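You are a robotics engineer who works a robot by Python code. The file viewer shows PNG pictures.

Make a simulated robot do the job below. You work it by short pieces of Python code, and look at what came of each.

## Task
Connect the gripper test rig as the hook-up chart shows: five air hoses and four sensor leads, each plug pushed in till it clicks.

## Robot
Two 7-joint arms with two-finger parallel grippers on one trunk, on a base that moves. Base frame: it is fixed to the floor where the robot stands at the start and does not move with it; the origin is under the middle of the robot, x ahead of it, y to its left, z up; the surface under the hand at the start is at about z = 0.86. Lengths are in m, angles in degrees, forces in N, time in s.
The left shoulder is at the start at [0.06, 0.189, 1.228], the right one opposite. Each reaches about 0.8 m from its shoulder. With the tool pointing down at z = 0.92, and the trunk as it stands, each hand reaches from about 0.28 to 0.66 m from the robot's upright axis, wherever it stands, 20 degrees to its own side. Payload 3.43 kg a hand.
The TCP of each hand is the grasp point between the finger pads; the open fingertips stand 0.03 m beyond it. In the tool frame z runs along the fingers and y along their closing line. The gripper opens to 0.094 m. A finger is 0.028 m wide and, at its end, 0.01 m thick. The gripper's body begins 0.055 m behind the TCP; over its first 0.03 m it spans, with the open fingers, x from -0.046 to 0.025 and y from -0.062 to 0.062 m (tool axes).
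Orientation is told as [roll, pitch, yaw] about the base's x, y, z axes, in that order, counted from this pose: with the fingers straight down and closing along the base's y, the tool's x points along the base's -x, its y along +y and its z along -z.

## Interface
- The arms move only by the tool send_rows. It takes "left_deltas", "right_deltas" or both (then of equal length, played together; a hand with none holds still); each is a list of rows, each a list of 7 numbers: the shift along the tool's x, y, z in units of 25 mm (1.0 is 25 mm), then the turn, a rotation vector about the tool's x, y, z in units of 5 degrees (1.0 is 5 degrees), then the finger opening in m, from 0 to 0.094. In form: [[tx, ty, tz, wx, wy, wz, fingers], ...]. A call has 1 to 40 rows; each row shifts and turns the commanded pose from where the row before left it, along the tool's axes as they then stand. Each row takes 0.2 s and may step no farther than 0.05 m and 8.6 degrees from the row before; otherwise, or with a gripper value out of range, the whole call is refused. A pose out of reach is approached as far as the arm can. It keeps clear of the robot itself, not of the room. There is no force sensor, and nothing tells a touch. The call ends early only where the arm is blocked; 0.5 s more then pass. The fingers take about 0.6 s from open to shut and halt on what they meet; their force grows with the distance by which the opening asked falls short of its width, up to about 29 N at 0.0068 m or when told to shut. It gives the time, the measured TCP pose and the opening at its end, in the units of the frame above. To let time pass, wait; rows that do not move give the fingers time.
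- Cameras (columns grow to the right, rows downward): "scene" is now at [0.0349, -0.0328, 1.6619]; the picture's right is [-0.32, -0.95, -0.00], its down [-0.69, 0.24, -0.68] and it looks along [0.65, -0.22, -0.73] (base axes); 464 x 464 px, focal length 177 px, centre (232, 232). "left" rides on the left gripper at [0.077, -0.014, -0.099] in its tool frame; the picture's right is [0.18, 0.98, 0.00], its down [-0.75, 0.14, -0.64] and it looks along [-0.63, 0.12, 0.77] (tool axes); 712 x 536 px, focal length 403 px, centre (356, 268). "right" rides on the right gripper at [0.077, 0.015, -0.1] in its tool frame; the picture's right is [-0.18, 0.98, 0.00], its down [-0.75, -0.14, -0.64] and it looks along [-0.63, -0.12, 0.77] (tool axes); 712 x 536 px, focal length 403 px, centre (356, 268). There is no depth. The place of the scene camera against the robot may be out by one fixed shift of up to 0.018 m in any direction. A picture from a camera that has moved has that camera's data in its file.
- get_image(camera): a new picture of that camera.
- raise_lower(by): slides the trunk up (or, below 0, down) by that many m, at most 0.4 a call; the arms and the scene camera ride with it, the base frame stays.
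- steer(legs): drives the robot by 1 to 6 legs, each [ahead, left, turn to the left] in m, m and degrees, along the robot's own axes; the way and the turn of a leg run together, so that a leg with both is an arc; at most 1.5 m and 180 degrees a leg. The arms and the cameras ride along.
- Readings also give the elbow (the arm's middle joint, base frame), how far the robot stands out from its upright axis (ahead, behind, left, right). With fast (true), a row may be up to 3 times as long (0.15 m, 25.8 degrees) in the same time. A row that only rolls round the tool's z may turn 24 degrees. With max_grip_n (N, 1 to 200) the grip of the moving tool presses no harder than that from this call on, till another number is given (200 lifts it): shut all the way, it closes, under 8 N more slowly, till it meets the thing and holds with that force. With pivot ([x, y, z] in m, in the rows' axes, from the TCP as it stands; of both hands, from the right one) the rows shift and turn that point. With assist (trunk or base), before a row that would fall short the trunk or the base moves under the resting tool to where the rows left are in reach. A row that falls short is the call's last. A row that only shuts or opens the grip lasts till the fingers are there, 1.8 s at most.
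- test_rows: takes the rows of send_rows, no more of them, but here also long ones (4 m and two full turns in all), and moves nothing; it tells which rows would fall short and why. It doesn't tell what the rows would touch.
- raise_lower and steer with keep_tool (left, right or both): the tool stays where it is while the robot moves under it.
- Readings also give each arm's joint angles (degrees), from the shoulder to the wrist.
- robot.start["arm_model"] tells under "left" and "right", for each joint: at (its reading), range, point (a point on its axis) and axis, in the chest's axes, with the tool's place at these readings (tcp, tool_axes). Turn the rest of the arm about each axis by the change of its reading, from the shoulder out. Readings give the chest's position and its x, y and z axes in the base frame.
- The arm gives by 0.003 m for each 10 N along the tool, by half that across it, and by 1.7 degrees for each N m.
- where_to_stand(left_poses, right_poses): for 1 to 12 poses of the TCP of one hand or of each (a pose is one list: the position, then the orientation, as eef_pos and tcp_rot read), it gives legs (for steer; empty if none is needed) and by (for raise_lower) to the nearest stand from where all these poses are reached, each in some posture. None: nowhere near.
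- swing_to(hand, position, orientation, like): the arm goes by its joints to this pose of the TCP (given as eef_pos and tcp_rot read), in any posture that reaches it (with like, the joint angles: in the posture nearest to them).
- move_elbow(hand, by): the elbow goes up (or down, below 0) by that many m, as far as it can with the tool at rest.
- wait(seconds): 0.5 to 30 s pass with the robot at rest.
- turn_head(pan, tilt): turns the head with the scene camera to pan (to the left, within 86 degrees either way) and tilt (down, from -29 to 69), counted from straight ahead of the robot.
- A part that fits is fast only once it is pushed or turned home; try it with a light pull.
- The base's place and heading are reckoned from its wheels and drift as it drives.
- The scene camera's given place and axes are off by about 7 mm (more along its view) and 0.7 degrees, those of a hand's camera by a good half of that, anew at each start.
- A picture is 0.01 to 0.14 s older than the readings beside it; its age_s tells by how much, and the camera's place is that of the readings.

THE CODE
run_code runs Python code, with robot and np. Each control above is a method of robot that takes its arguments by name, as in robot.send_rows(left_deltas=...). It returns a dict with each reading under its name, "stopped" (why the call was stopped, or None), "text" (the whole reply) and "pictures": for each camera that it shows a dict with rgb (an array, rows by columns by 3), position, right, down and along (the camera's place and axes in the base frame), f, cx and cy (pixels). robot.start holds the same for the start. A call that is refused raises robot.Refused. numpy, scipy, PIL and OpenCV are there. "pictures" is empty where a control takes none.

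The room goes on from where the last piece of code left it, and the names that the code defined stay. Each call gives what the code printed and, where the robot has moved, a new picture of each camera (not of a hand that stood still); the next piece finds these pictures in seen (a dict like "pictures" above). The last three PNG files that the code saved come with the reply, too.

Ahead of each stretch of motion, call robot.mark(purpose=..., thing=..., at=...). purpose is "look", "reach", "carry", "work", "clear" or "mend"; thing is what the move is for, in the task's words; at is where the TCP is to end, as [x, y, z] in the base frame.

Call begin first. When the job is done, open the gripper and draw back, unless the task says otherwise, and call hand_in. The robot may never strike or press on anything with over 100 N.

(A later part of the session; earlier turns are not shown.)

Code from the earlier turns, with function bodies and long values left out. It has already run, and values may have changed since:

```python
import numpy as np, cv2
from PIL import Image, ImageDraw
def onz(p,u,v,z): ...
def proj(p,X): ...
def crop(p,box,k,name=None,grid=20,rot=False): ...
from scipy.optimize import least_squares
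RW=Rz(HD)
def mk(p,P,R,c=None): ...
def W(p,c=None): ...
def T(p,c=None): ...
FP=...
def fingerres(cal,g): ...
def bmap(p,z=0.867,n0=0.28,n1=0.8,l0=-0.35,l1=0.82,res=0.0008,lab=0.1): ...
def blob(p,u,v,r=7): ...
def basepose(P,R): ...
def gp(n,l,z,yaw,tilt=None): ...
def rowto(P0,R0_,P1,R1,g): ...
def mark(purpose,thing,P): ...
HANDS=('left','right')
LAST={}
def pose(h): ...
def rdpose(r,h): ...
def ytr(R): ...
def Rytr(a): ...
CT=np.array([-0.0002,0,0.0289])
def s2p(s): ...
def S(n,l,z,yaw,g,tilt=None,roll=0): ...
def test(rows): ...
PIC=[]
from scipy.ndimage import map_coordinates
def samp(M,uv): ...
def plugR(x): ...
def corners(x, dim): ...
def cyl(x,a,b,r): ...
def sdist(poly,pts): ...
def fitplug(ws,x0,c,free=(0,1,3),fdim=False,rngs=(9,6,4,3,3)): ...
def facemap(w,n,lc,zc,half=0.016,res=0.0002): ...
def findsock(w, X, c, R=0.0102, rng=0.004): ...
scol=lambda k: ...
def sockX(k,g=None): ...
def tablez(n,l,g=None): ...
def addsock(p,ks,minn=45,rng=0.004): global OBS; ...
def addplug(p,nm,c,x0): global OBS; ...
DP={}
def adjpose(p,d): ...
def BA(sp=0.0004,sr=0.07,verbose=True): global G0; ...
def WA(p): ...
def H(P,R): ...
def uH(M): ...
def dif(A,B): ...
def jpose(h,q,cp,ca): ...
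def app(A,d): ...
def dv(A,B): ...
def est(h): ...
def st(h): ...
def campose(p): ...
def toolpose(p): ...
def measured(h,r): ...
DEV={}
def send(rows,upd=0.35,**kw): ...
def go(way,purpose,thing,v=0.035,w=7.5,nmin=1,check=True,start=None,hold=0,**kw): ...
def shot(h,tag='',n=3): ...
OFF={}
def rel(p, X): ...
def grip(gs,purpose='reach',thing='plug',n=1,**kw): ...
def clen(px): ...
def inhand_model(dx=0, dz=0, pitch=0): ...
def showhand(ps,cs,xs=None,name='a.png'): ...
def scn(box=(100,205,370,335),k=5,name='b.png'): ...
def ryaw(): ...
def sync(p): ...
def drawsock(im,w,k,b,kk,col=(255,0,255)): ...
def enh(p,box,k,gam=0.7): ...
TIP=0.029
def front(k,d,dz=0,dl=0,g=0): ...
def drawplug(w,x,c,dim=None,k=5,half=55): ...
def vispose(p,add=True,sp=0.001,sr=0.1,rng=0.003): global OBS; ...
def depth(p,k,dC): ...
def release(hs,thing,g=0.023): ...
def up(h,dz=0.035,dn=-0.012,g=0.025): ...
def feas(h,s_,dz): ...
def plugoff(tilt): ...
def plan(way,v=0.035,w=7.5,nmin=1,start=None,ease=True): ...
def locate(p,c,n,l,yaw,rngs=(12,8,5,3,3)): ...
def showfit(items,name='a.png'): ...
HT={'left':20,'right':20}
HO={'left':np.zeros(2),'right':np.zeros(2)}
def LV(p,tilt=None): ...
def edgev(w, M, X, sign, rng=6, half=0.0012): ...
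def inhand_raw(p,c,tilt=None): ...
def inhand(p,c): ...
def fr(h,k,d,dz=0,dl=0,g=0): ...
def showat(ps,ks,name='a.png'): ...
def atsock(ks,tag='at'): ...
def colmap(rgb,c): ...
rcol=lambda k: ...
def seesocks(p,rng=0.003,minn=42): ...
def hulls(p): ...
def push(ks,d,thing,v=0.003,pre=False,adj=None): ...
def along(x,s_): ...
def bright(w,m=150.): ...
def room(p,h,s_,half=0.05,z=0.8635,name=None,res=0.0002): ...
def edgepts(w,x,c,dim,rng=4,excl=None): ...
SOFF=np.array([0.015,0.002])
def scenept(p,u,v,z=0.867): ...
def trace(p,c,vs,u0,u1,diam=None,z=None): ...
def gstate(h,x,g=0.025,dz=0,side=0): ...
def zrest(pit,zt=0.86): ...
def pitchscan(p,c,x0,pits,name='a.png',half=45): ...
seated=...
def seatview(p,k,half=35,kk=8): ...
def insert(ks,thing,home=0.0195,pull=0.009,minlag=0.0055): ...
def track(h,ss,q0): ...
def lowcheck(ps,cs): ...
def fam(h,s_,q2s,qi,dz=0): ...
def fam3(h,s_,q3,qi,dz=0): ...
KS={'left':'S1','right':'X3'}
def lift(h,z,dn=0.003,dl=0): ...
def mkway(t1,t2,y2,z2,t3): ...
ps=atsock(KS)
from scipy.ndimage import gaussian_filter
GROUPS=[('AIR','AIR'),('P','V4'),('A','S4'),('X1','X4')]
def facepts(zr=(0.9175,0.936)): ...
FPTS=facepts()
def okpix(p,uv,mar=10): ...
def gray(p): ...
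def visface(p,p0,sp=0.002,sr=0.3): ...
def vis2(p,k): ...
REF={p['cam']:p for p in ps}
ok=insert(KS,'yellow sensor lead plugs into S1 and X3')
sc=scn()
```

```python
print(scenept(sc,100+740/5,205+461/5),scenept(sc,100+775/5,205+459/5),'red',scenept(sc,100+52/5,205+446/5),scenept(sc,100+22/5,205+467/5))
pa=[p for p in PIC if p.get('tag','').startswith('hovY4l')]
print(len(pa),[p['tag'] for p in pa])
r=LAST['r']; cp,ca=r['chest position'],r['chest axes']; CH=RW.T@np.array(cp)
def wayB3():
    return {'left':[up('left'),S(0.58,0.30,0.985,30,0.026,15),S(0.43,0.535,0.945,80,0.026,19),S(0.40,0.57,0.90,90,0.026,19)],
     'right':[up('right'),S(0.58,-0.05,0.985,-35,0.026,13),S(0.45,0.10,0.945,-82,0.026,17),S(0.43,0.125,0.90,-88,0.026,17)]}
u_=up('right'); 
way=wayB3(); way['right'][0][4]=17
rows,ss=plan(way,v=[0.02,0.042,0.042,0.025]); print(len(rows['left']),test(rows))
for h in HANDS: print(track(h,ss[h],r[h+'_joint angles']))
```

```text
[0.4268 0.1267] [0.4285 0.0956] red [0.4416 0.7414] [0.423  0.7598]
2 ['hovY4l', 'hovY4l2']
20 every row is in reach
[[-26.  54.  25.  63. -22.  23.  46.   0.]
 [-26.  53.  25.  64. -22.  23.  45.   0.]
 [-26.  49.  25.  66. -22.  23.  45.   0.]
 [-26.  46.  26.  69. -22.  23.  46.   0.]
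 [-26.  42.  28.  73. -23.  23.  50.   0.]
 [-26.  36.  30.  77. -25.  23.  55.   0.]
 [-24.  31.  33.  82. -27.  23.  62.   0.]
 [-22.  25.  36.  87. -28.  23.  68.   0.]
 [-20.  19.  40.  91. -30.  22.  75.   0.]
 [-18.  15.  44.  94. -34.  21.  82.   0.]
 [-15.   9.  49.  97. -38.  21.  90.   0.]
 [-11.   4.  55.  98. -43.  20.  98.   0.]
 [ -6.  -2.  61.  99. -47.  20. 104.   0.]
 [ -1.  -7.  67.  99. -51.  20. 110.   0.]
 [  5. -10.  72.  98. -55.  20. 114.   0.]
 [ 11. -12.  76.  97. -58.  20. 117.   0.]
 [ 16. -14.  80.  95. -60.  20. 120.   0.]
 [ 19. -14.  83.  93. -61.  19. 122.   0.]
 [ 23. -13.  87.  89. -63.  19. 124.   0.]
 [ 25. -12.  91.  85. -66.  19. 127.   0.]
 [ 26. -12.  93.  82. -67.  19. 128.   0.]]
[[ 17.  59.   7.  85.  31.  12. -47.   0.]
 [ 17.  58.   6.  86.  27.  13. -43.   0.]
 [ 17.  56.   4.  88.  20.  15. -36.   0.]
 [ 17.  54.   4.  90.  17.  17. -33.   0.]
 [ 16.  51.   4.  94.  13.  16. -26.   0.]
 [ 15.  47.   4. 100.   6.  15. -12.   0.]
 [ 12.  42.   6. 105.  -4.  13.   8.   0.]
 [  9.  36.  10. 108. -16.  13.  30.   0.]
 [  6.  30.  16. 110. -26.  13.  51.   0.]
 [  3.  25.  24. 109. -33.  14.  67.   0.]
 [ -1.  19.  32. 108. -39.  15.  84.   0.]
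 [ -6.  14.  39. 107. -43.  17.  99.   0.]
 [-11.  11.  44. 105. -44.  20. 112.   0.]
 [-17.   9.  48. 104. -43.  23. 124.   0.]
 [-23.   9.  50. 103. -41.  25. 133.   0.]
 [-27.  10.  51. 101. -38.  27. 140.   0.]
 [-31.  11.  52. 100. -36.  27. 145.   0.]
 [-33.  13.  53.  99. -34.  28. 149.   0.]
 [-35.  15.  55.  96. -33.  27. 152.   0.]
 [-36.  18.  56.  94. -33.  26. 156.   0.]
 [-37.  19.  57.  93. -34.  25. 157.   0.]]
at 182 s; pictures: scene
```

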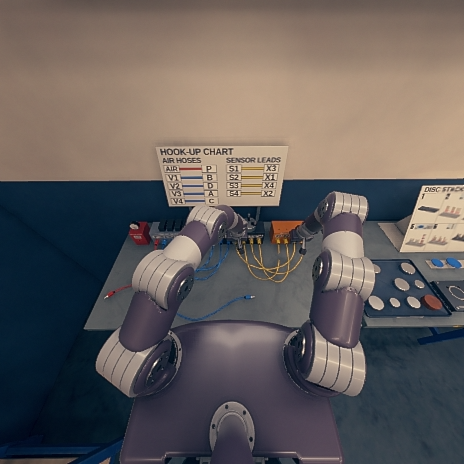

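```python
e_=RW.T@onz(pa[0],331,324,0.867); print('left plug from earlier picture',e_)
nl_=e_[:2] if np.linalg.norm(e_[:2]-[0.40,0.57])<0.025 else np.array([0.40,0.57])
release(HANDS,'yellow sensor lead plugs in S1 and X3')
a=shot('left','relS1',2); b=shot('right','relX3',2); vispose(a,add=False); visface(b,REF['right']); seated(a,['S1','S2']); seated(b,['X3','X2'])
HT.update(left=20,right=17)
way=wayB3(); way['right'][0][4]=17; way['left'][-1][:2]=nl_; way['right'][-1][:2]=[0.427,0.1267]; way['right'][-1][3]=-87; way['left'][-1][4]=20
go(way,'reach','blue air hose plugs (V3 to A)',v=[0.02,0.042,0.042,0.025])
r=LAST['r']; print(r['left_joint angles'],r['right_joint angles'],r['chest position'])
a=shot('left','hovB3l'); b=shot('right','hovB3r')
xl=locate(a,'b',*nl_,90); xr=locate(b,'b',0.427,0.1267,-87)
Image.fromarray(np.hstack([drawplug(W(a),xl,'b',k=5,half=50),drawplug(W(b),xr,'b',k=5,half=50)])).save('a.png')
Image.fromarray(np.hstack([room(a,'left',gstate('left',xl,0.023)),room(b,'right',gstate('right',xr,0.023))])).save('b.png')
```

```text
left plug from earlier picture [0.4002 0.5714 0.867 ]
open [0.0228, 0.0231]
left vis ['A'] dC mm [0.06 0.32 0.66] drot [ 0.02 -0.   -0.  ] res 0.07
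right face 4409 dC mm [-0.21  0.14  0.14] drot [-0.22 -0.12  0.07] res 0.11
S1 centre to face 18.9 mm -3.6 0.33 [140]
S2 centre to face 18.4 mm 5.5 0.4 [143]
X3 centre to face 17.8 mm -4.9 1.16 [142]
X2 centre to face 17.5 mm -9.6 0.64 [149]
left 20 rows t=187.7 at [0.4001 0.5711 0.9005] [90.  20.   0.1] dev [-0.2 -1.1  1.5] [0.1 0.1 0.1] open 0.0247
right 20 rows t=187.7 at [0.4266 0.1264 0.9001] [-87.1  17.    0.1] dev [-1.2 -0.9  0.3] [ 0.  -0.2 -0.1] open 0.0248
[24.9, -5.7, 85.3, 88.0, -78.3, 18.6, 141.6] [-37.3, 23.8, 48.2, 99.5, -39.2, 22.6, 162.5] [0.2324, 0.042, 1.2262]
left plug [ 0.3988  0.5712  0.867  93.5807] err 0.15 [125]
right plug [  0.4278   0.1298   0.8669 -86.3788] err 0.40 [139]
at 188 s; pictures: scene, right, left, a.png, b.png
```

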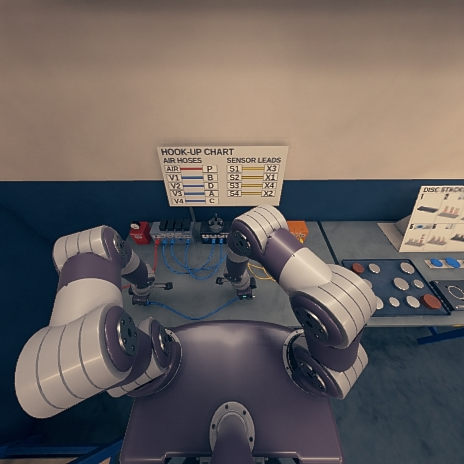

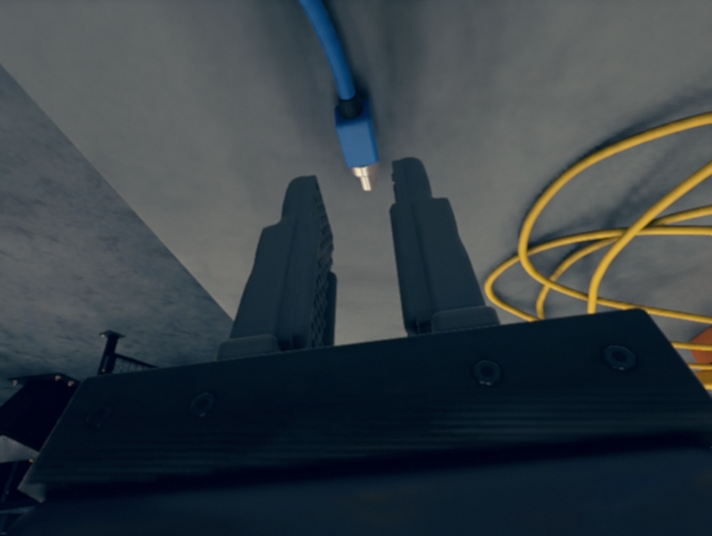

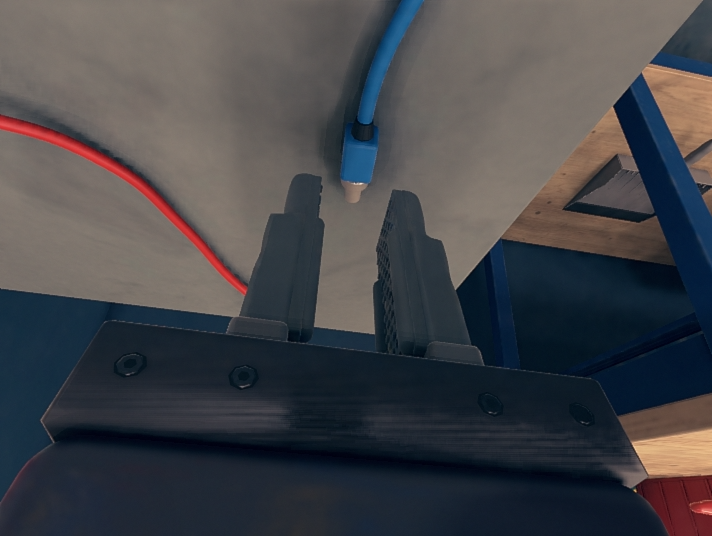

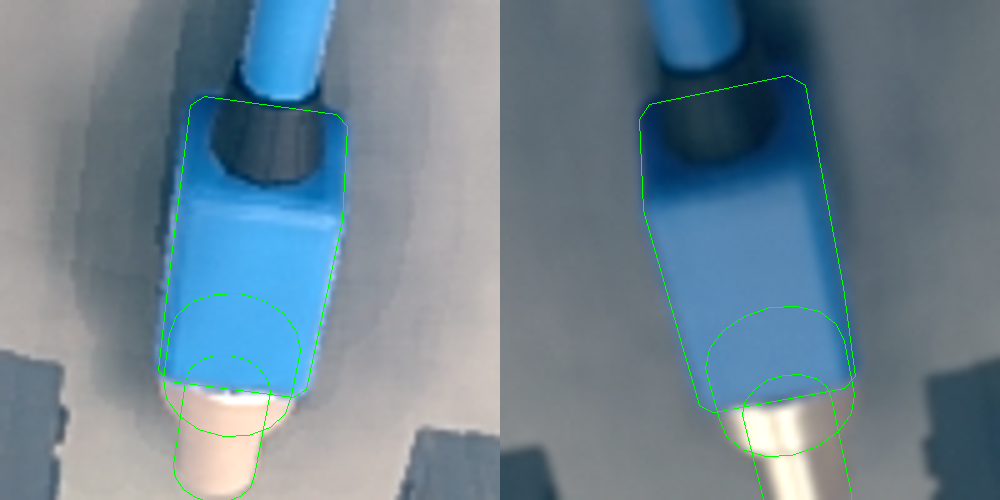

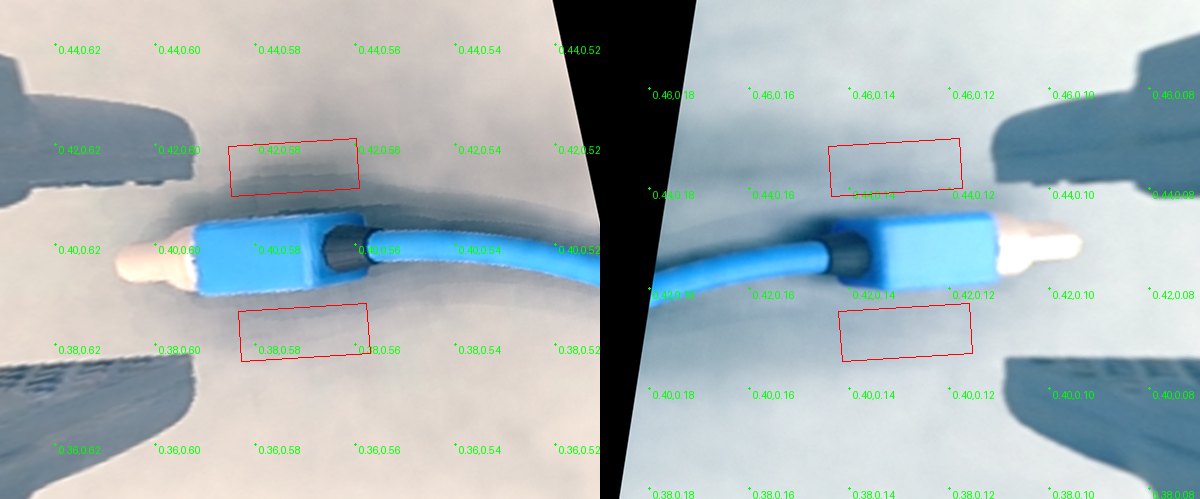

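```python
r=LAST['r']; cp,ca=r['chest position'],r['chest axes']; CH=RW.T@np.array(cp)
for tl_ in (20,17,15,13):
    s2=front('V3',-0.012); s2[4]=tl_
    print(tl_,np.round(plugoff(tl_)*1000,1)); print(np.round([fam3('left',s2,q3,np.array([9,55,10,90,-30,8,30.])) for q3 in(0,15,30,50)],0))
```

```text
20 [0.1 0. ]
[[ 11.  61.   0.  93.  27.   7. -36.   0.]
 [ 11.  53.  15.  84.  22.   9. -32.   0.]
 [ 11.  46.  30.  73.  17.  11. -27.   0.]
 [ 11.  38.  50.  56.  12.  17. -21.   0.]]
17 [0.2 0.7]
[[ 11.  61.   0.  90.  13.  12. -22.   0.]
 [ 11.  54.  15.  80.  12.  14. -21.   0.]
 [ 11.  47.  30.  70.  10.  17. -19.   0.]
 [ 11.  39.  50.  52.   7.  22. -16.   0.]]
15 [0.3 1.1]
[[ 10.  62.   0.  88.   9.  16. -18.   0.]
 [ 10.  55.  15.  78.   8.  18. -17.   0.]
 [ 10.  48.  30.  67.   7.  20. -16.   0.]
 [ 10.  40.  50.  49.   5.  26. -14.   0.]]
13 [0.4 1.6]
[[ 10.  63.   0.  85.   6.  20. -15.   0.]
 [ 10.  55.  15.  76.   6.  21. -15.   0.]
 [ 10.  49.  30.  64.   5.  24. -14.   0.]
 [ 10.  41.  50.  46.   4.  30. -13.   0.]]
at 188 s; pictures: none, as the robot has not moved
```

```python
HT.update(left=16,right=17)
go({'left':[gstate('left',xl,0.0247,dz=0.012),gstate('left',xl,0.0247)],'right':[gstate('right',xr,0.0247,dz=0.012),gstate('right',xr,0.0247)]},'reach','blue air hose plugs (V3 to A)',v=[0.014,0.01])
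r=LAST['r']; print(r['left_joint angles'],r['right_joint angles'])
a=shot('left','lowB3l'); b=shot('right','lowB3r'); ok=lowcheck([a,b],'bb'); print(ok)
if ok:
    grip({'left':0,'right':0},thing='blue air hose plugs (V3 to A)')
    a=shot('left','gB3l'); b=shot('right','gB3r'); inhand(a,'b'); inhand(b,'b')
```

```text
left 4 rows t=189.0 at [0.3995 0.5708 0.8659] [93.5 16.1 -0. ] dev [ 1.8 -0.2 -0.4] [ 0.2 -0.  -0.2] open 0.0247
right 4 rows t=189.0 at [0.4276 0.1299 0.8659] [-86.3  17.1   0. ] dev [-0.5 -0.3 -0.9] [-0.2 -0.1  0.1] open 0.0248
[28.0, 2.0, 87.5, 80.1, -77.3, 15.1, 141.6] [-37.8, 29.2, 51.8, 92.8, -42.7, 21.1, 165.8]
left ft 0.57 expected 0.61
right ft 0.07 expected 0.38
True
grip {'left': (0.0129, array([ 1.1, -0.2, -0.5])), 'right': (0.0128, array([-0.4, -0.3, -0.4]))} 189.5
left in hand: ft 0.88 bt 1.19 offset f,up [0.24 0.82]
right in hand: ft 0.05 bt 3.20 offset f,up [0.06 0.32]
at 190 s; pictures: scene, right, left
```

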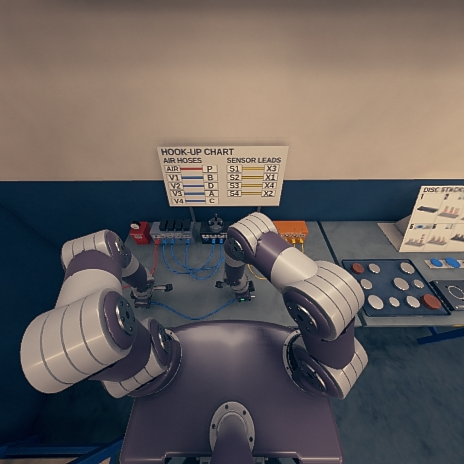

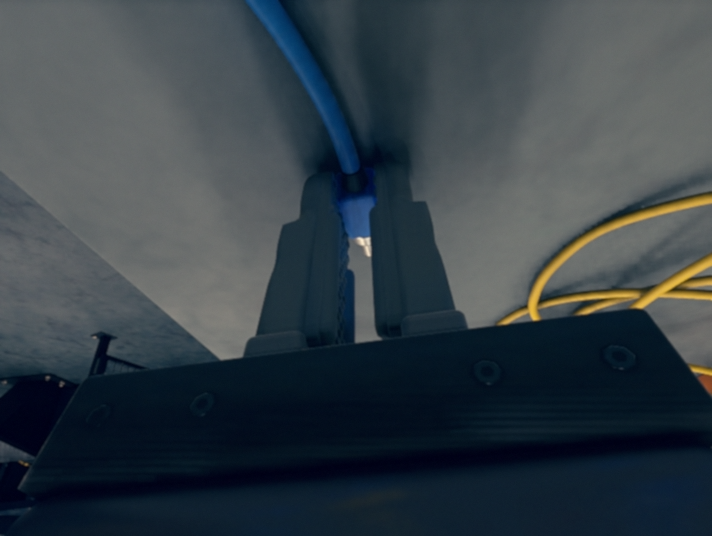

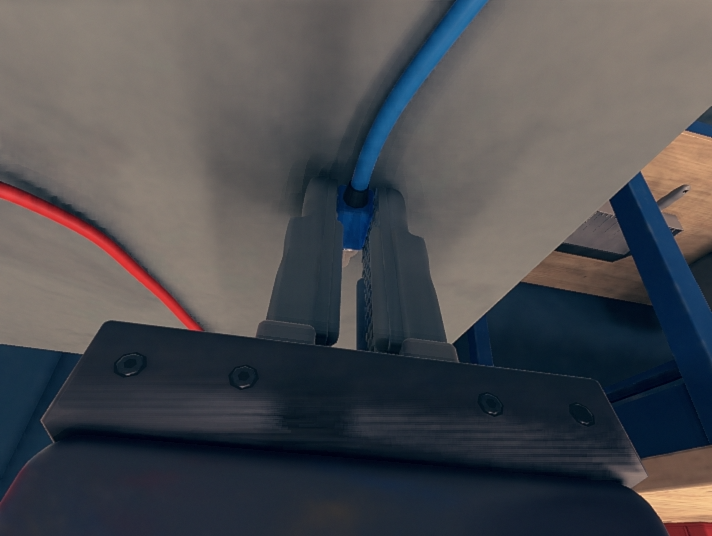

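```python
KS={'left':'V3','right':'A'}
r=LAST['r']; cp,ca=r['chest position'],r['chest axes']; CH=RW.T@np.array(cp)
f3=fr('left','V3',0.024,0.028,0.002); f3[4]=14
way={'left':[lift('left',0.90,0.004,-0.004),S(0.47,0.55,0.985,68,0,13),S(0.60,0.505,0.985,22,0,9),f3,fr('left','V3',0.007)],
     'right':[lift('right',0.90,0.004,0.004),S(0.49,0.19,0.985,-60,0,17),S(0.60,0.30,0.985,-18,0,17),fr('right','A',0.024,0.028,-0.002),fr('right','A',0.007)]}
V_=[0.018,0.035,0.042,0.03,0.014]
rows,ss=plan(way,v=V_); print(len(rows['left']),test(rows)); print(np.round(np.linalg.norm(ss['left'][:,:3]-ss['right'][:,:3],axis=1),3))
for h in HANDS: print(track(h,ss[h],r[h+'_joint angles'])[::2])
w2={h:way[h]+[fr(h,KS[h],-0.0195)] for h in way}; rows2,_=plan(w2,v=V_+[0.01]); print(test(rows2))
```

```text
21 every row is in reach
[0.442 0.441 0.438 0.433 0.421 0.402 0.38  0.359 0.339 0.317 0.295 0.272 0.25  0.228 0.208 0.186 0.163 0.145 0.138 0.136 0.135 0.135]
[[ 27.   3.  87.  80. -77.  15. 141.   0.]
 [ 27.   1.  82.  86. -74.  15. 139.   0.]
 [ 25.   1.  68.  98. -68.  15. 131.   0.]
 [ 23.  10.  42. 113. -57.  13. 107.   0.]
 [ 21.  21.  25. 118. -48.  11.  87.   0.]
 [ 19.  31.  10. 120. -30.  11.  58.   0.]
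 [ 17.  36.   5. 115. -12.  14.  30.   0.]
 [ 15.  41.   2. 109.  -4.  19.  12.   0.]
 [ 12.  47.   2. 102.   3.  18.  -7.   0.]
 [ 11.  54.   3.  96.  11.  14. -21.   0.]
 [ 11.  57.   4.  92.  14.  11. -23.   0.]]
[[-37.  30.  52.  93. -43.  21. 166.   0.]
 [-38.  27.  49.  96. -39.  22. 162.   0.]
 [-38.  23.  43. 100. -34.  27. 153.   0.]
 [-40.  21.  35. 100. -31.  33. 135.   0.]
 [-41.  25.  31.  96. -32.  34. 122.   0.]
 [-42.  30.  28.  90. -31.  34. 110.   0.]
 [-42.  36.  24.  84. -29.  34.  96.   0.]
 [-41.  42.  19.  78. -26.  35.  80.   0.]
 [-39.  52.  15.  68. -21.  35.  62.   0.]
 [-38.  63.  11.  58. -18.  35.  50.   0.]
 [-37.  69.   9.  52. -17.  37.  49.   0.]]
every row is in reach
at 190 s; pictures: scene
```

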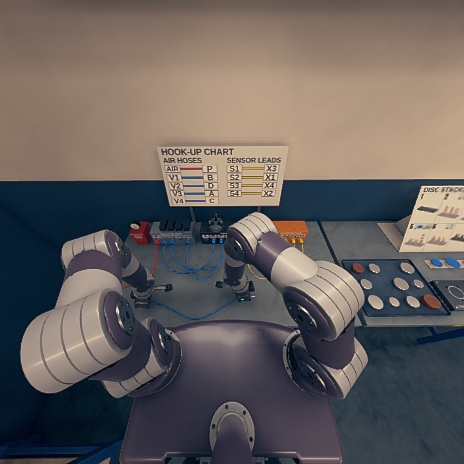

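```python
go(way,'carry','blue air hose to V3 and A',v=V_)
r=LAST['r']; print(r['left_joint angles'],r['right_joint angles'],r['chest position'])
ps=atsock(KS); REF={p['cam']:p for p in ps}
seated(ps[0],['V2','V4','V1']); seated(ps[1],['B','C'])
```

```text
left 21 rows t=194.7 at [0.6801 0.4738 0.9038] [ 0.5 16.  -0. ] dev [-0.5  0.6  0.3] [-0.1 -0.  -0. ] open 0.0129
right 21 rows t=194.7 at [0.6815 0.3386 0.9044] [ 0.5 17.   0. ] dev [-0.8  0.3  0.6] [ 0.   0.  -0.2] open 0.0128
[11.1, 61.6, -3.8, 97.4, 17.9, 9.3, -27.7] [-37.4, 67.7, 13.8, 49.0, -17.1, 36.8, 49.5] [0.2352, 0.0415, 1.2315]
left in hand: ft 0.98 bt 1.12 offset f,up [0.3  0.95]
left vis ['A'] dC mm [ 0.03 -0.19  0.26] drot [-0.01 -0.   -0.  ] res 0.05
right in hand: ft -0.17 bt -0.02 offset f,up [-0.1 -0. ]
no sockets seen
V2 centre to face 16.7 mm 11.9 0.77 [68]
V4 centre to face 17.8 mm 10.2 0.75 [96]
V1 centre to face 17.5 mm -1.0 0.47 [121]
B centre to face 17.9 mm -5.9 1.93 [60]
C centre to face 19.0 mm 0.6 1.68 [126]
at 195 s; pictures: scene, right, left, a.png
```

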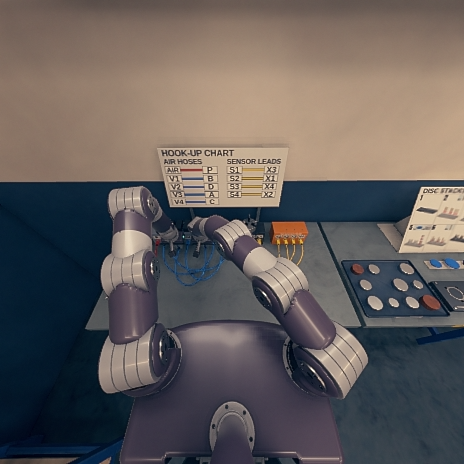

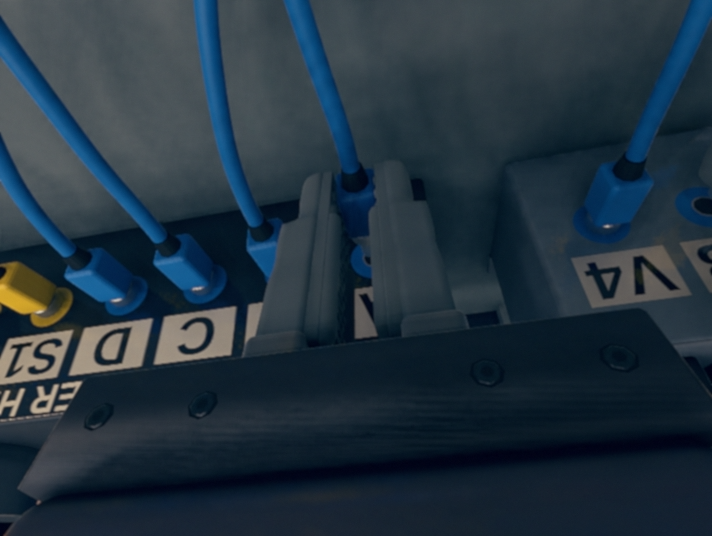

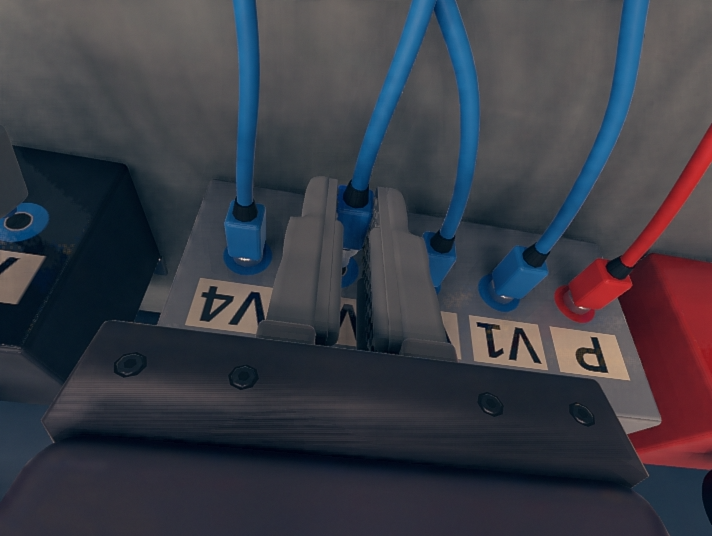

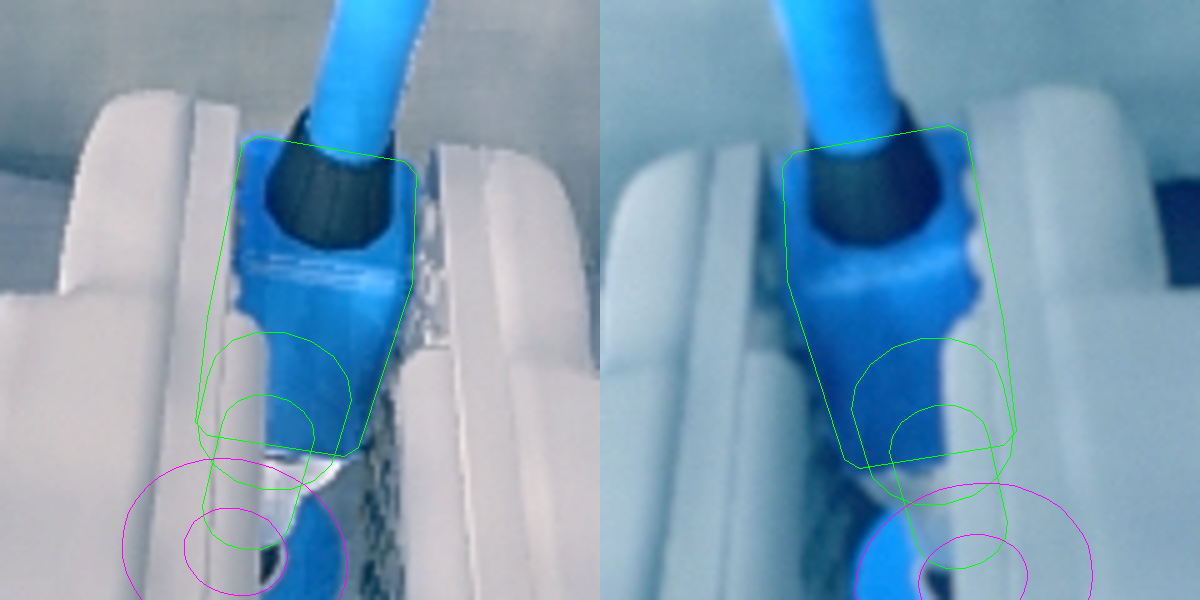

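```python
p0=[p for p in PIC if p.get('tag','')=='atC'][-1]
dC=visface(ps[1],p0)
if dC is not None and np.linalg.norm(dC)<0.002: sync(ps[1])
else: DP.pop(ps[1]['id'],None)
ok=insert(KS,'blue air hose plugs into V3 and A'); print(ok)
r=LAST['r']; print(r['left_joint angles'],r['right_joint angles'],r['chest position'])
```

```text
right face 2114 dC mm [ 0.07 -0.38  1.63] drot [ 0.21  0.37 -0.15] res 0.11
left 6 rows t=196.3 at [0.6942 0.4738 0.9036] [ 0.5 16.  -0. ] dev [-2.3  0.1  0.3] [-0.2  0.2 -0. ] open 0.0129
right 6 rows t=196.3 at [0.696  0.3386 0.9045] [ 0.5 17.  -0. ] dev [-2.9  1.1 -0.7] [-0.2 -0.3  0.1] open 0.0128
no sockets seen
left face 7779 dC mm [ 0.95 -0.59 -0.62] drot [ 0.18 -0.18  0.04] res 0.15
   V3 depth 5.5 off l,z [-0.8 -0.4] lag [-1.5 -0.6 -0.4] ft,bt 1.00 1.12
no sockets seen
right face 10427 dC mm [ 0.82 -1.21  0.22] drot [0.29 0.24 0.06] res 0.10
   A depth 5.1 off l,z [-0.5 -0.4] lag [-1.9 -0.3 -0.4] ft,bt -0.03 0.01
left 6 rows t=197.6 at [0.7067 0.4736 0.9034] [ 0.5 16.   0. ] dev [-7.6  0.   0.9] [-0.2  0.7  0. ] open 0.0129
right 6 rows t=197.6 at [0.7085 0.3386 0.9043] [ 0.5 17.   0. ] dev [-8.   0.5  0.1] [-0.4  0.1  0.2] open 0.0128
no sockets seen
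left face 7564 dC mm [ 0.51 -0.2  -0.82] drot [ 0.14 -0.4   0.02] res 0.21
   V3 depth 12.1 off l,z [-0.7 -0.2] lag [-7.4 -0.3 -0. ] ft,bt 1.07 1.13
no sockets seen
right face 9711 dC mm [ 0.74 -0.6  -0.14] drot [0.17 0.28 0.05] res 0.12
   A depth 12.2 off l,z [-0.5 -0.3] lag [-7.3 -0.3 -0. ] ft,bt -0.14 -0.06
left 4 rows t=198.6 at [0.6962 0.4735 0.9034] [ 0.5 16.   0. ] dev [2.3 0.1 0.3] [ 0.  -0.1 -0. ] open 0.0129
right 4 rows t=198.6 at [0.698  0.3385 0.9043] [ 0.5 17.   0. ] dev [ 1.9  1.  -1.1] [-0.3 -0.6  0.1] open 0.0128
no sockets seen
left face 7556 dC mm [ 0.69 -0.28 -0.66] drot [ 0.08 -0.36  0.06] res 0.19
   V3 depth 12.1 off l,z [-0.7 -0.5] lag [ 3.1 -0.2 -0.3] ft,bt 1.05 1.13
no sockets seen
right face 9730 dC mm [ 1.05 -1.    0.66] drot [0.22 0.29 0.02] res 0.11
   A depth 12.2 off l,z [-0.5 -0.6] lag [ 3.2 -0.1 -0.3] ft,bt 0.15 0.02
HOLDS
True
[10.6, 63.9, -5.0, 93.3, 13.0, 12.1, -22.3] [-36.5, 72.4, 10.7, 44.0, -16.5, 39.6, 47.1] [0.2361, 0.0407, 1.2308]
at 199 s; pictures: scene, right, left, a.png
```

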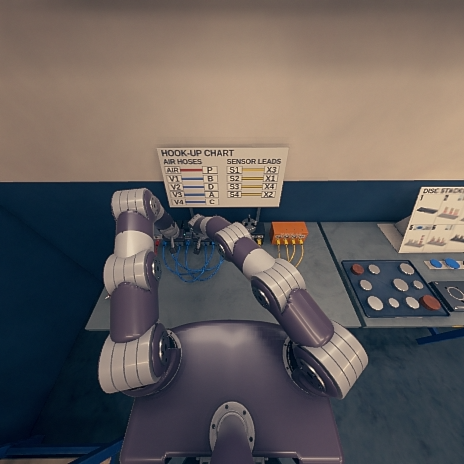

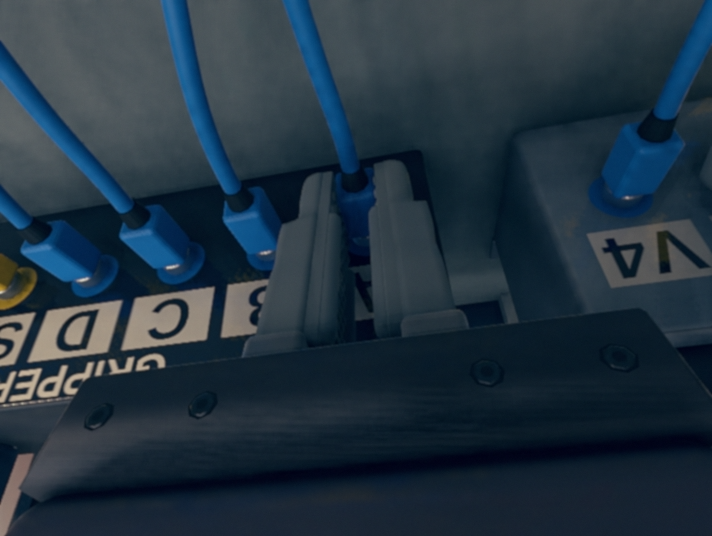

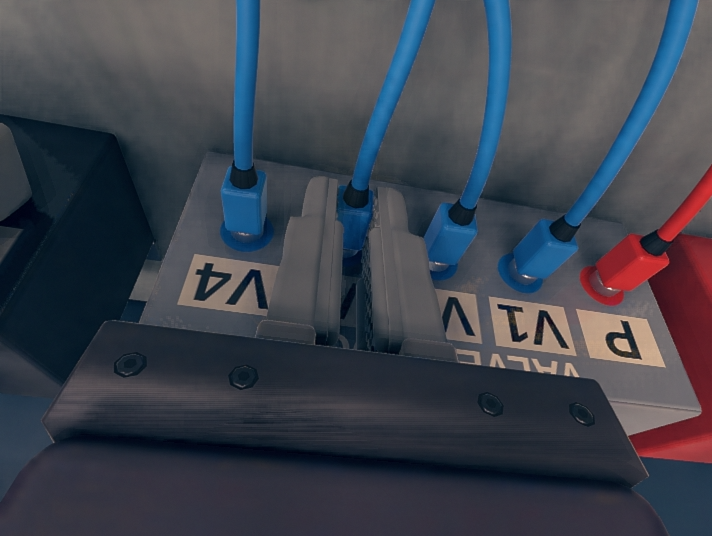

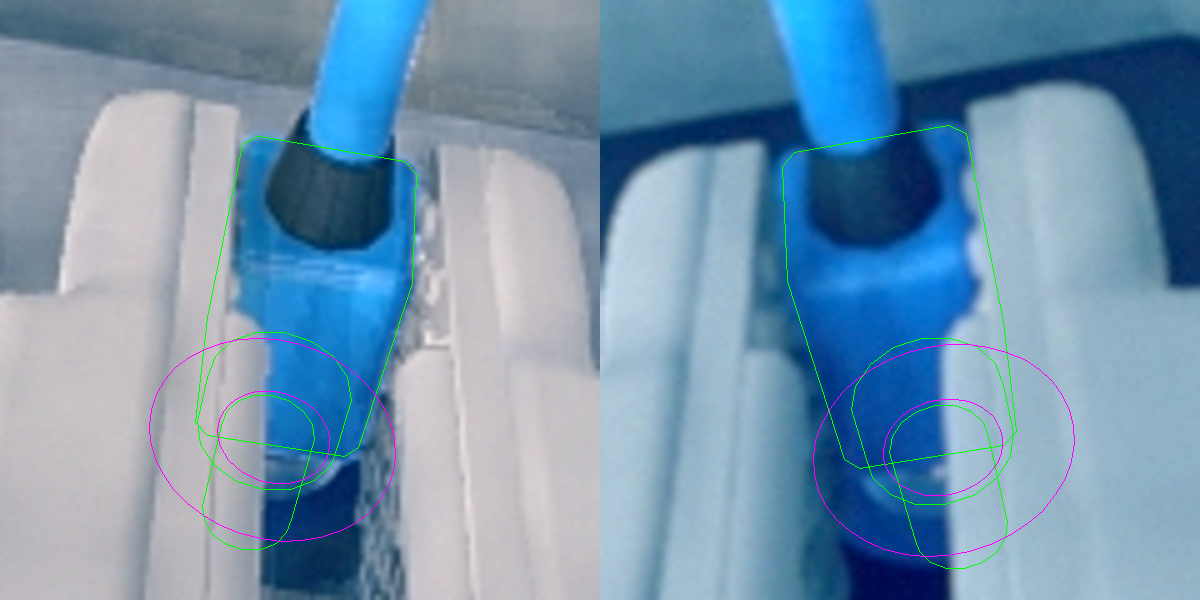

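```python
X=np.array([0.735,0.70,0.99])
c_=[]
for p in PIC:
    if p['cam']=='scene': continue
    w=W(p); d_=X-w['position']
    if d_@w['along']<0.03: continue
    u,v=proj(w,X)
    if 20<u<690 and 20<v<520: c_.append((p['id'],p['cam'],p.get('tag'),int(u),int(v),round(float(np.linalg.norm(d_)),2)))
print(c_)
crop(sc,(100,215,170,310),12,'b.png',grid=0)
```

```text
[(2, 'left', 'hoverY3', 209, 456, 0.58), (4, 'left', 'lowY3', 211, 502, 0.58), (8, 'left', 'liftY3', 293, 441, 0.58), (49, 'left', 'atV1', 639, 496, 0.24), (51, 'left', 'pushV1', 667, 499, 0.23), (53, 'left', 'pushV1', 679, 498, 0.23), (55, 'left', 'pushV1', 677, 497, 0.23), (57, 'left', 'hovY2', 128, 471, 0.39), (65, 'left', 'liftY2', 235, 380, 0.37), (77, 'left', 'hovB2', 63, 475, 0.52), (94, 'left', 'atP', 562, 501, 0.22), (95, 'left', 'pushP', 575, 496, 0.2), (96, 'left', 'pushP', 586, 497, 0.2), (97, 'left', 'pushP', 584, 494, 0.2), (98, 'left', 'relP', 582, 497, 0.2), (99, 'left', 'hovB4', 79, 503, 0.67)]
at 199 s; pictures: b.png
```

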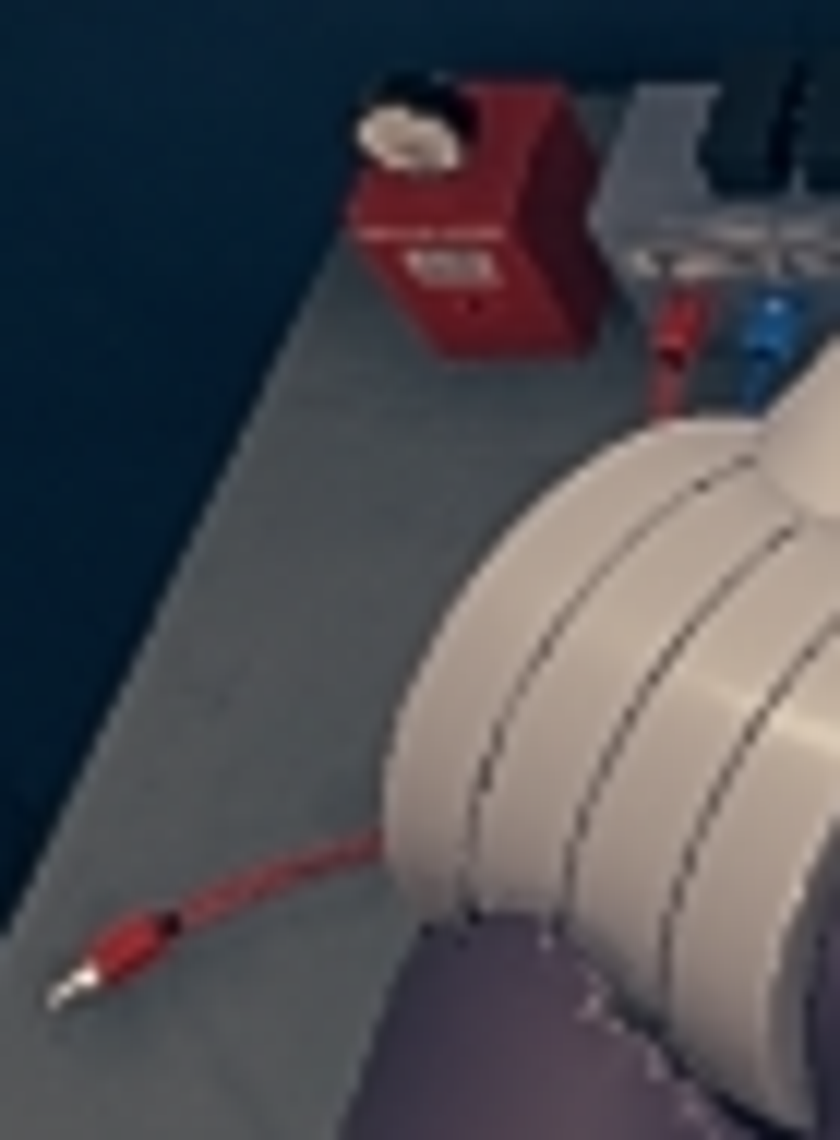

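```python
f_=lambda x,y:scenept(sc,100+x/12-0.5+0.5,215+y/12)
A_,B_,C_=f_(172,925),f_(53,1002),f_(128,950); print(A_,B_,C_,np.degrees(np.arctan2(*(B_-A_)[::-1])))
PI={p['id']:p for p in PIC}
ims=[]
for i_,(u,v) in ((65,(235,380)),(57,(128,450)),(8,(293,421))):
    ims.append(np.array(Image.fromarray(np.asarray(PI[i_]['rgb']).astype('uint8')).crop((u-70,v-80,u+70,v+60)).resize((560,560),Image.BICUBIC)))
Image.fromarray(np.hstack(ims)).save('a.png')
```

```text
[0.4511 0.7279] [0.4225 0.7595] [0.4417 0.7403] 132.14143179108987
at 199 s; pictures: a.png
```

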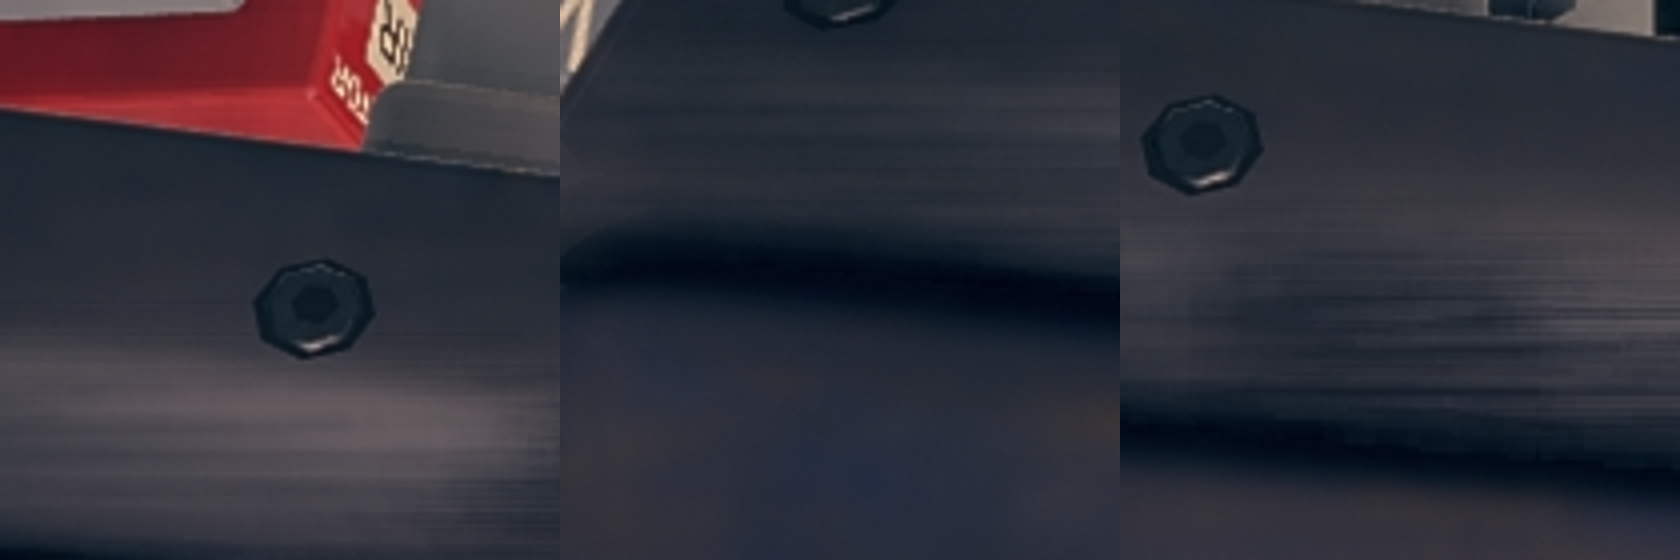

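```python
s2=S(0.355,0.35,1.03,77,0.026,13); s2[5]=7
w1=mk(PI[65],*s2p(s2)); w2=W(sc)
def rayd(w,u,v):
    d=w['along']+w['right']*(u-w['cx'])/w['f']+w['down']*(v-w['cy'])/w['f']; return d/np.linalg.norm(d)
def tri2(obs):
    A=np.zeros((3,3)); b=np.zeros(3)
    for w,u,v,off in obs:
        d=rayd(w,u,v); M=np.eye(3)-np.outer(d,d); A+=M; b+=M@(w['position']-off)
    X=np.linalg.solve(A,b); return X,[np.round(proj(w,X+off)-[u,v],1) for w,u,v,off in obs]
so_=np.r_[SOFF,0]
print('gauge face',tri2([(w1,9,421,0*so_),(w2,100+410/12,215+137/12,so_)]))
print('AIR socket',tri2([(w1,58,349,0*so_),(w2,100+473/12,215+303/12,so_)]),sockX('AIR'))
for (x,y) in((410,137),(410,103),(415,172),(430,228)):
    d=rayd(w2,100+x/12,215+y/12); o_=w2['position']-so_; print((x,y),o_+d*(0.689-o_[1])/d[1])
```

```text
gauge face (array([0.7412, 0.6914, 0.9839]), [array([-1.6,  0.2]), array([-0.2,  0.2])])
AIR socket (array([0.7171, 0.6908, 0.8999]), [array([-1.4,  0.2]), array([-0.2,  0.2])]) [0.7144 0.689  0.9046]
(410, 137) [0.7403 0.689  0.9866]
(410, 103) [0.7513 0.689  0.9956]
(415, 172) [0.7314 0.689  0.9744]
(430, 228) [0.7206 0.689  0.9503]
at 199 s; pictures: none, as the robot has not moved
```

```python
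r=LAST['r']; cp,ca=r['chest position'],r['chest axes']; CH=RW.T@np.array(cp)
def wayR():
    u_=up('left'); u_[4]=13
    return {'left':[u_,S(0.59,0.55,0.985,35,0.026,9),S(0.465,0.71,0.945,116,0.026,18),S(0.4417,0.7403,0.90,131,0.026,20)],
     'right':[up('right'),S(0.60,0.25,1.0,-5,0.04,14),S(0.50,0.05,1.03,-10,0.07,8),S(0.48,0.0,1.035,-10,0.08,6)]}
way=wayR(); VR=[0.02,0.042,0.042,0.025]
rows,ss=plan(way,v=VR); print(len(rows['left']),test(rows))
for h in HANDS: print(track(h,ss[h],r[h+'_joint angles'])[::2])
```

```text
24 every row is in reach
[[ 10.  64.  -5.  93.  12.  12. -21.   0.]
 [ 10.  61.  -6.  95.   8.  17. -17.   0.]
 [ 11.  56.  -6. 100.   4.  19. -11.   0.]
 [ 15.  50.  -6. 107.  -2.  20.   5.   0.]
 [ 20.  46.  -5. 112.  -7.  19.  21.   0.]
 [ 23.  44.  -4. 114. -13.  17.  36.   0.]
 [ 27.  43.  -2. 115. -21.  16.  54.   0.]
 [ 30.  42.   1. 114. -32.  16.  74.   0.]
 [ 33.  42.   4. 112. -40.  18.  92.   0.]
 [ 35.  44.   6. 109. -45.  20. 106.   0.]
 [ 38.  46.   7. 105. -46.  24. 116.   0.]
 [ 41.  51.   7. 100. -46.  27. 124.   0.]
 [ 43.  56.   7.  95. -46.  29. 130.   0.]]
[[-36.  72.  11.  44. -15.  40.  46.   0.]
 [-36.  67.  12.  49. -16.  39.  47.   0.]
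 [-37.  57.  16.  58. -17.  37.  49.   0.]
 [-36.  43.  22.  72. -18.  32.  53.   0.]
 [-34.  32.  26.  83. -19.  28.  54.   0.]
 [-31.  26.  29.  91. -19.  25.  54.   0.]
 [-29.  21.  30.  97. -18.  23.  52.   0.]
 [-25.  16.  31. 103. -17.  21.  49.   0.]
 [-21.  13.  32. 108. -16.  19.  45.   0.]
 [-16.  10.  32. 112. -13.  18.  38.   0.]
 [-10.   7.  31. 117. -10.  17.  30.   0.]
 [ -3.   5.  31. 120.  -5.  17.  19.   0.]
 [  2.   4.  30. 122.  -2.  18.  10.   0.]]
at 199 s; pictures: scene
```

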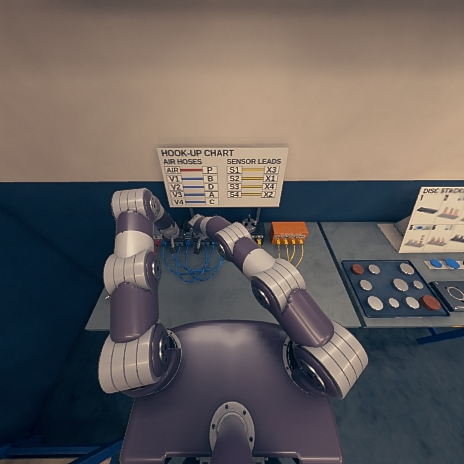

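```python
release(HANDS,'blue air hose plugs in V3 and A')
a=shot('left','relV3',2); b=shot('right','relA',2); visface(a,REF['left']); visface(b,REF['right']); seated(a,['V3','V4','V2']); seated(b,['A','B','C'])
HT.update(left=20)
way=wayR()
go(way,'reach','red air hose plug (AIR end)',v=VR)
r=LAST['r']; print(r['left_joint angles'],r['right_joint angles'],r['chest position'])
a=shot('left','hovRl')
xl=locate(a,'r',0.4417,0.7403,131)
Image.fromarray(np.hstack([drawplug(W(a),xl,'r',k=5,half=50),room(a,'left',gstate('left',xl,0.023))])).save('a.png')
```

```text
open [0.0227, 0.0231]
left face 7224 dC mm [-0.17 -0.04  0.26] drot [ 0.1  -0.47  0.17] res 0.22
right face 9986 dC mm [ 0.1   0.27 -0.58] drot [-0.1   0.11  0.13] res 0.12
V3 centre to face 16.9 mm 0.2 1.09 [132]
V4 centre to face 17.7 mm 11.0 0.84 [111]
V2 centre to face 16.7 mm 14.8 0.6 [79]
A centre to face 16.9 mm -3.2 1.54 [130]
B centre to face 18.4 mm 0.1 1.38 [95]
C centre to face 17.4 mm 1.9 0.54 [141]
left 24 rows t=205.4 at [0.441 0.74  0.9  ] [131.  20.   0.] dev [-2.  -0.8 -0. ] [-0.1 -0.   0. ] open 0.0248
right 24 rows t=205.4 at [0.4797 0.0001 1.0347] [-9.9  6.1 -0.1] dev [-1.1  0.6 -0.8] [-0.3 -0.3  0.1] open 0.0802
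[43.3, 54.2, 11.6, 92.0, -44.9, 28.8, 128.8] [1.6, 3.7, 31.3, 121.2, -3.6, 17.5, 11.6] [0.2329, 0.0424, 1.2315]
left plug [  0.4413   0.7412   0.867  130.7842] err 0.42 [126]
Traceback (most recent call last):
  File "code130", line 9, in <module>
    Image.fromarray(np.hstack([drawplug(W(a),xl,'r',k=5,half=50),room(a,'left',gstate('left',xl,0.023))])).save('a.png')
                    ~~~~~~~~~^^^^^^^^^^^^^^^^^^^^^^^^^^^^^^^^^^^^^^^^^^^^^^^^^^^^^^^^^^^^^^^^^^^^^^^^^^^^
ValueError: all the input array dimensions except for the concatenation axis must match exactly, but along dimension 0, the array at index 0 has size 500 and the array at index 1 has size 499
at 205 s; pictures: scene, right, left
```

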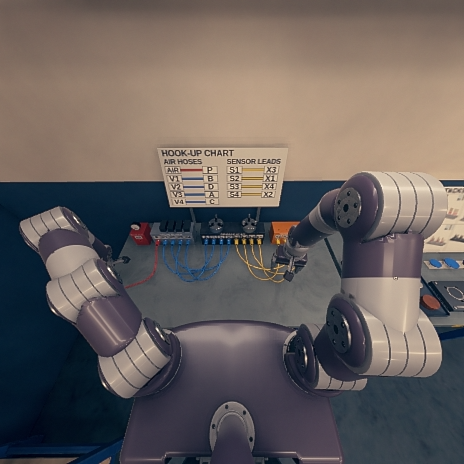

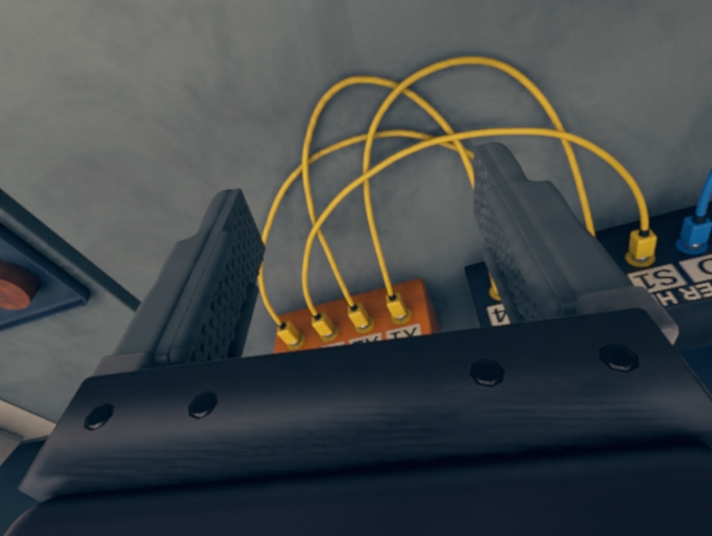

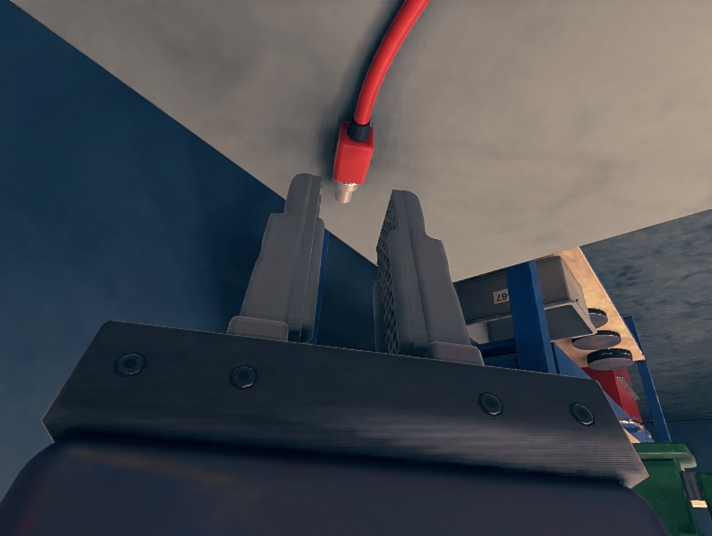

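```python
a=shot('left','hovRl2'); xl=locate(a,'r',*xl[[0,1,3]])
Image.fromarray(np.hstack([drawplug(W(a),xl,'r',k=5,half=50)[:499],room(a,'left',gstate('left',xl,0.023))[:499]])).save('a.png'); print(OFF,DEV)
```

```text
left plug [  0.4413   0.7412   0.867  130.71  ] err 0.44 [126]
{'left': array([ 0.0007, -0.0008,  0.0002, -0.0017,  0.0011, -0.0017]), 'right': array([-0.0008, -0.001 ,  0.0017,  0.0025,  0.0029,  0.0006])} {'left': array([-0.002 , -0.0008, -0.    , -0.0023, -0.0008,  0.0004]), 'right': array([-0.0011,  0.0006, -0.0008, -0.0058, -0.0058,  0.0023])}
at 205 s; pictures: a.png
```

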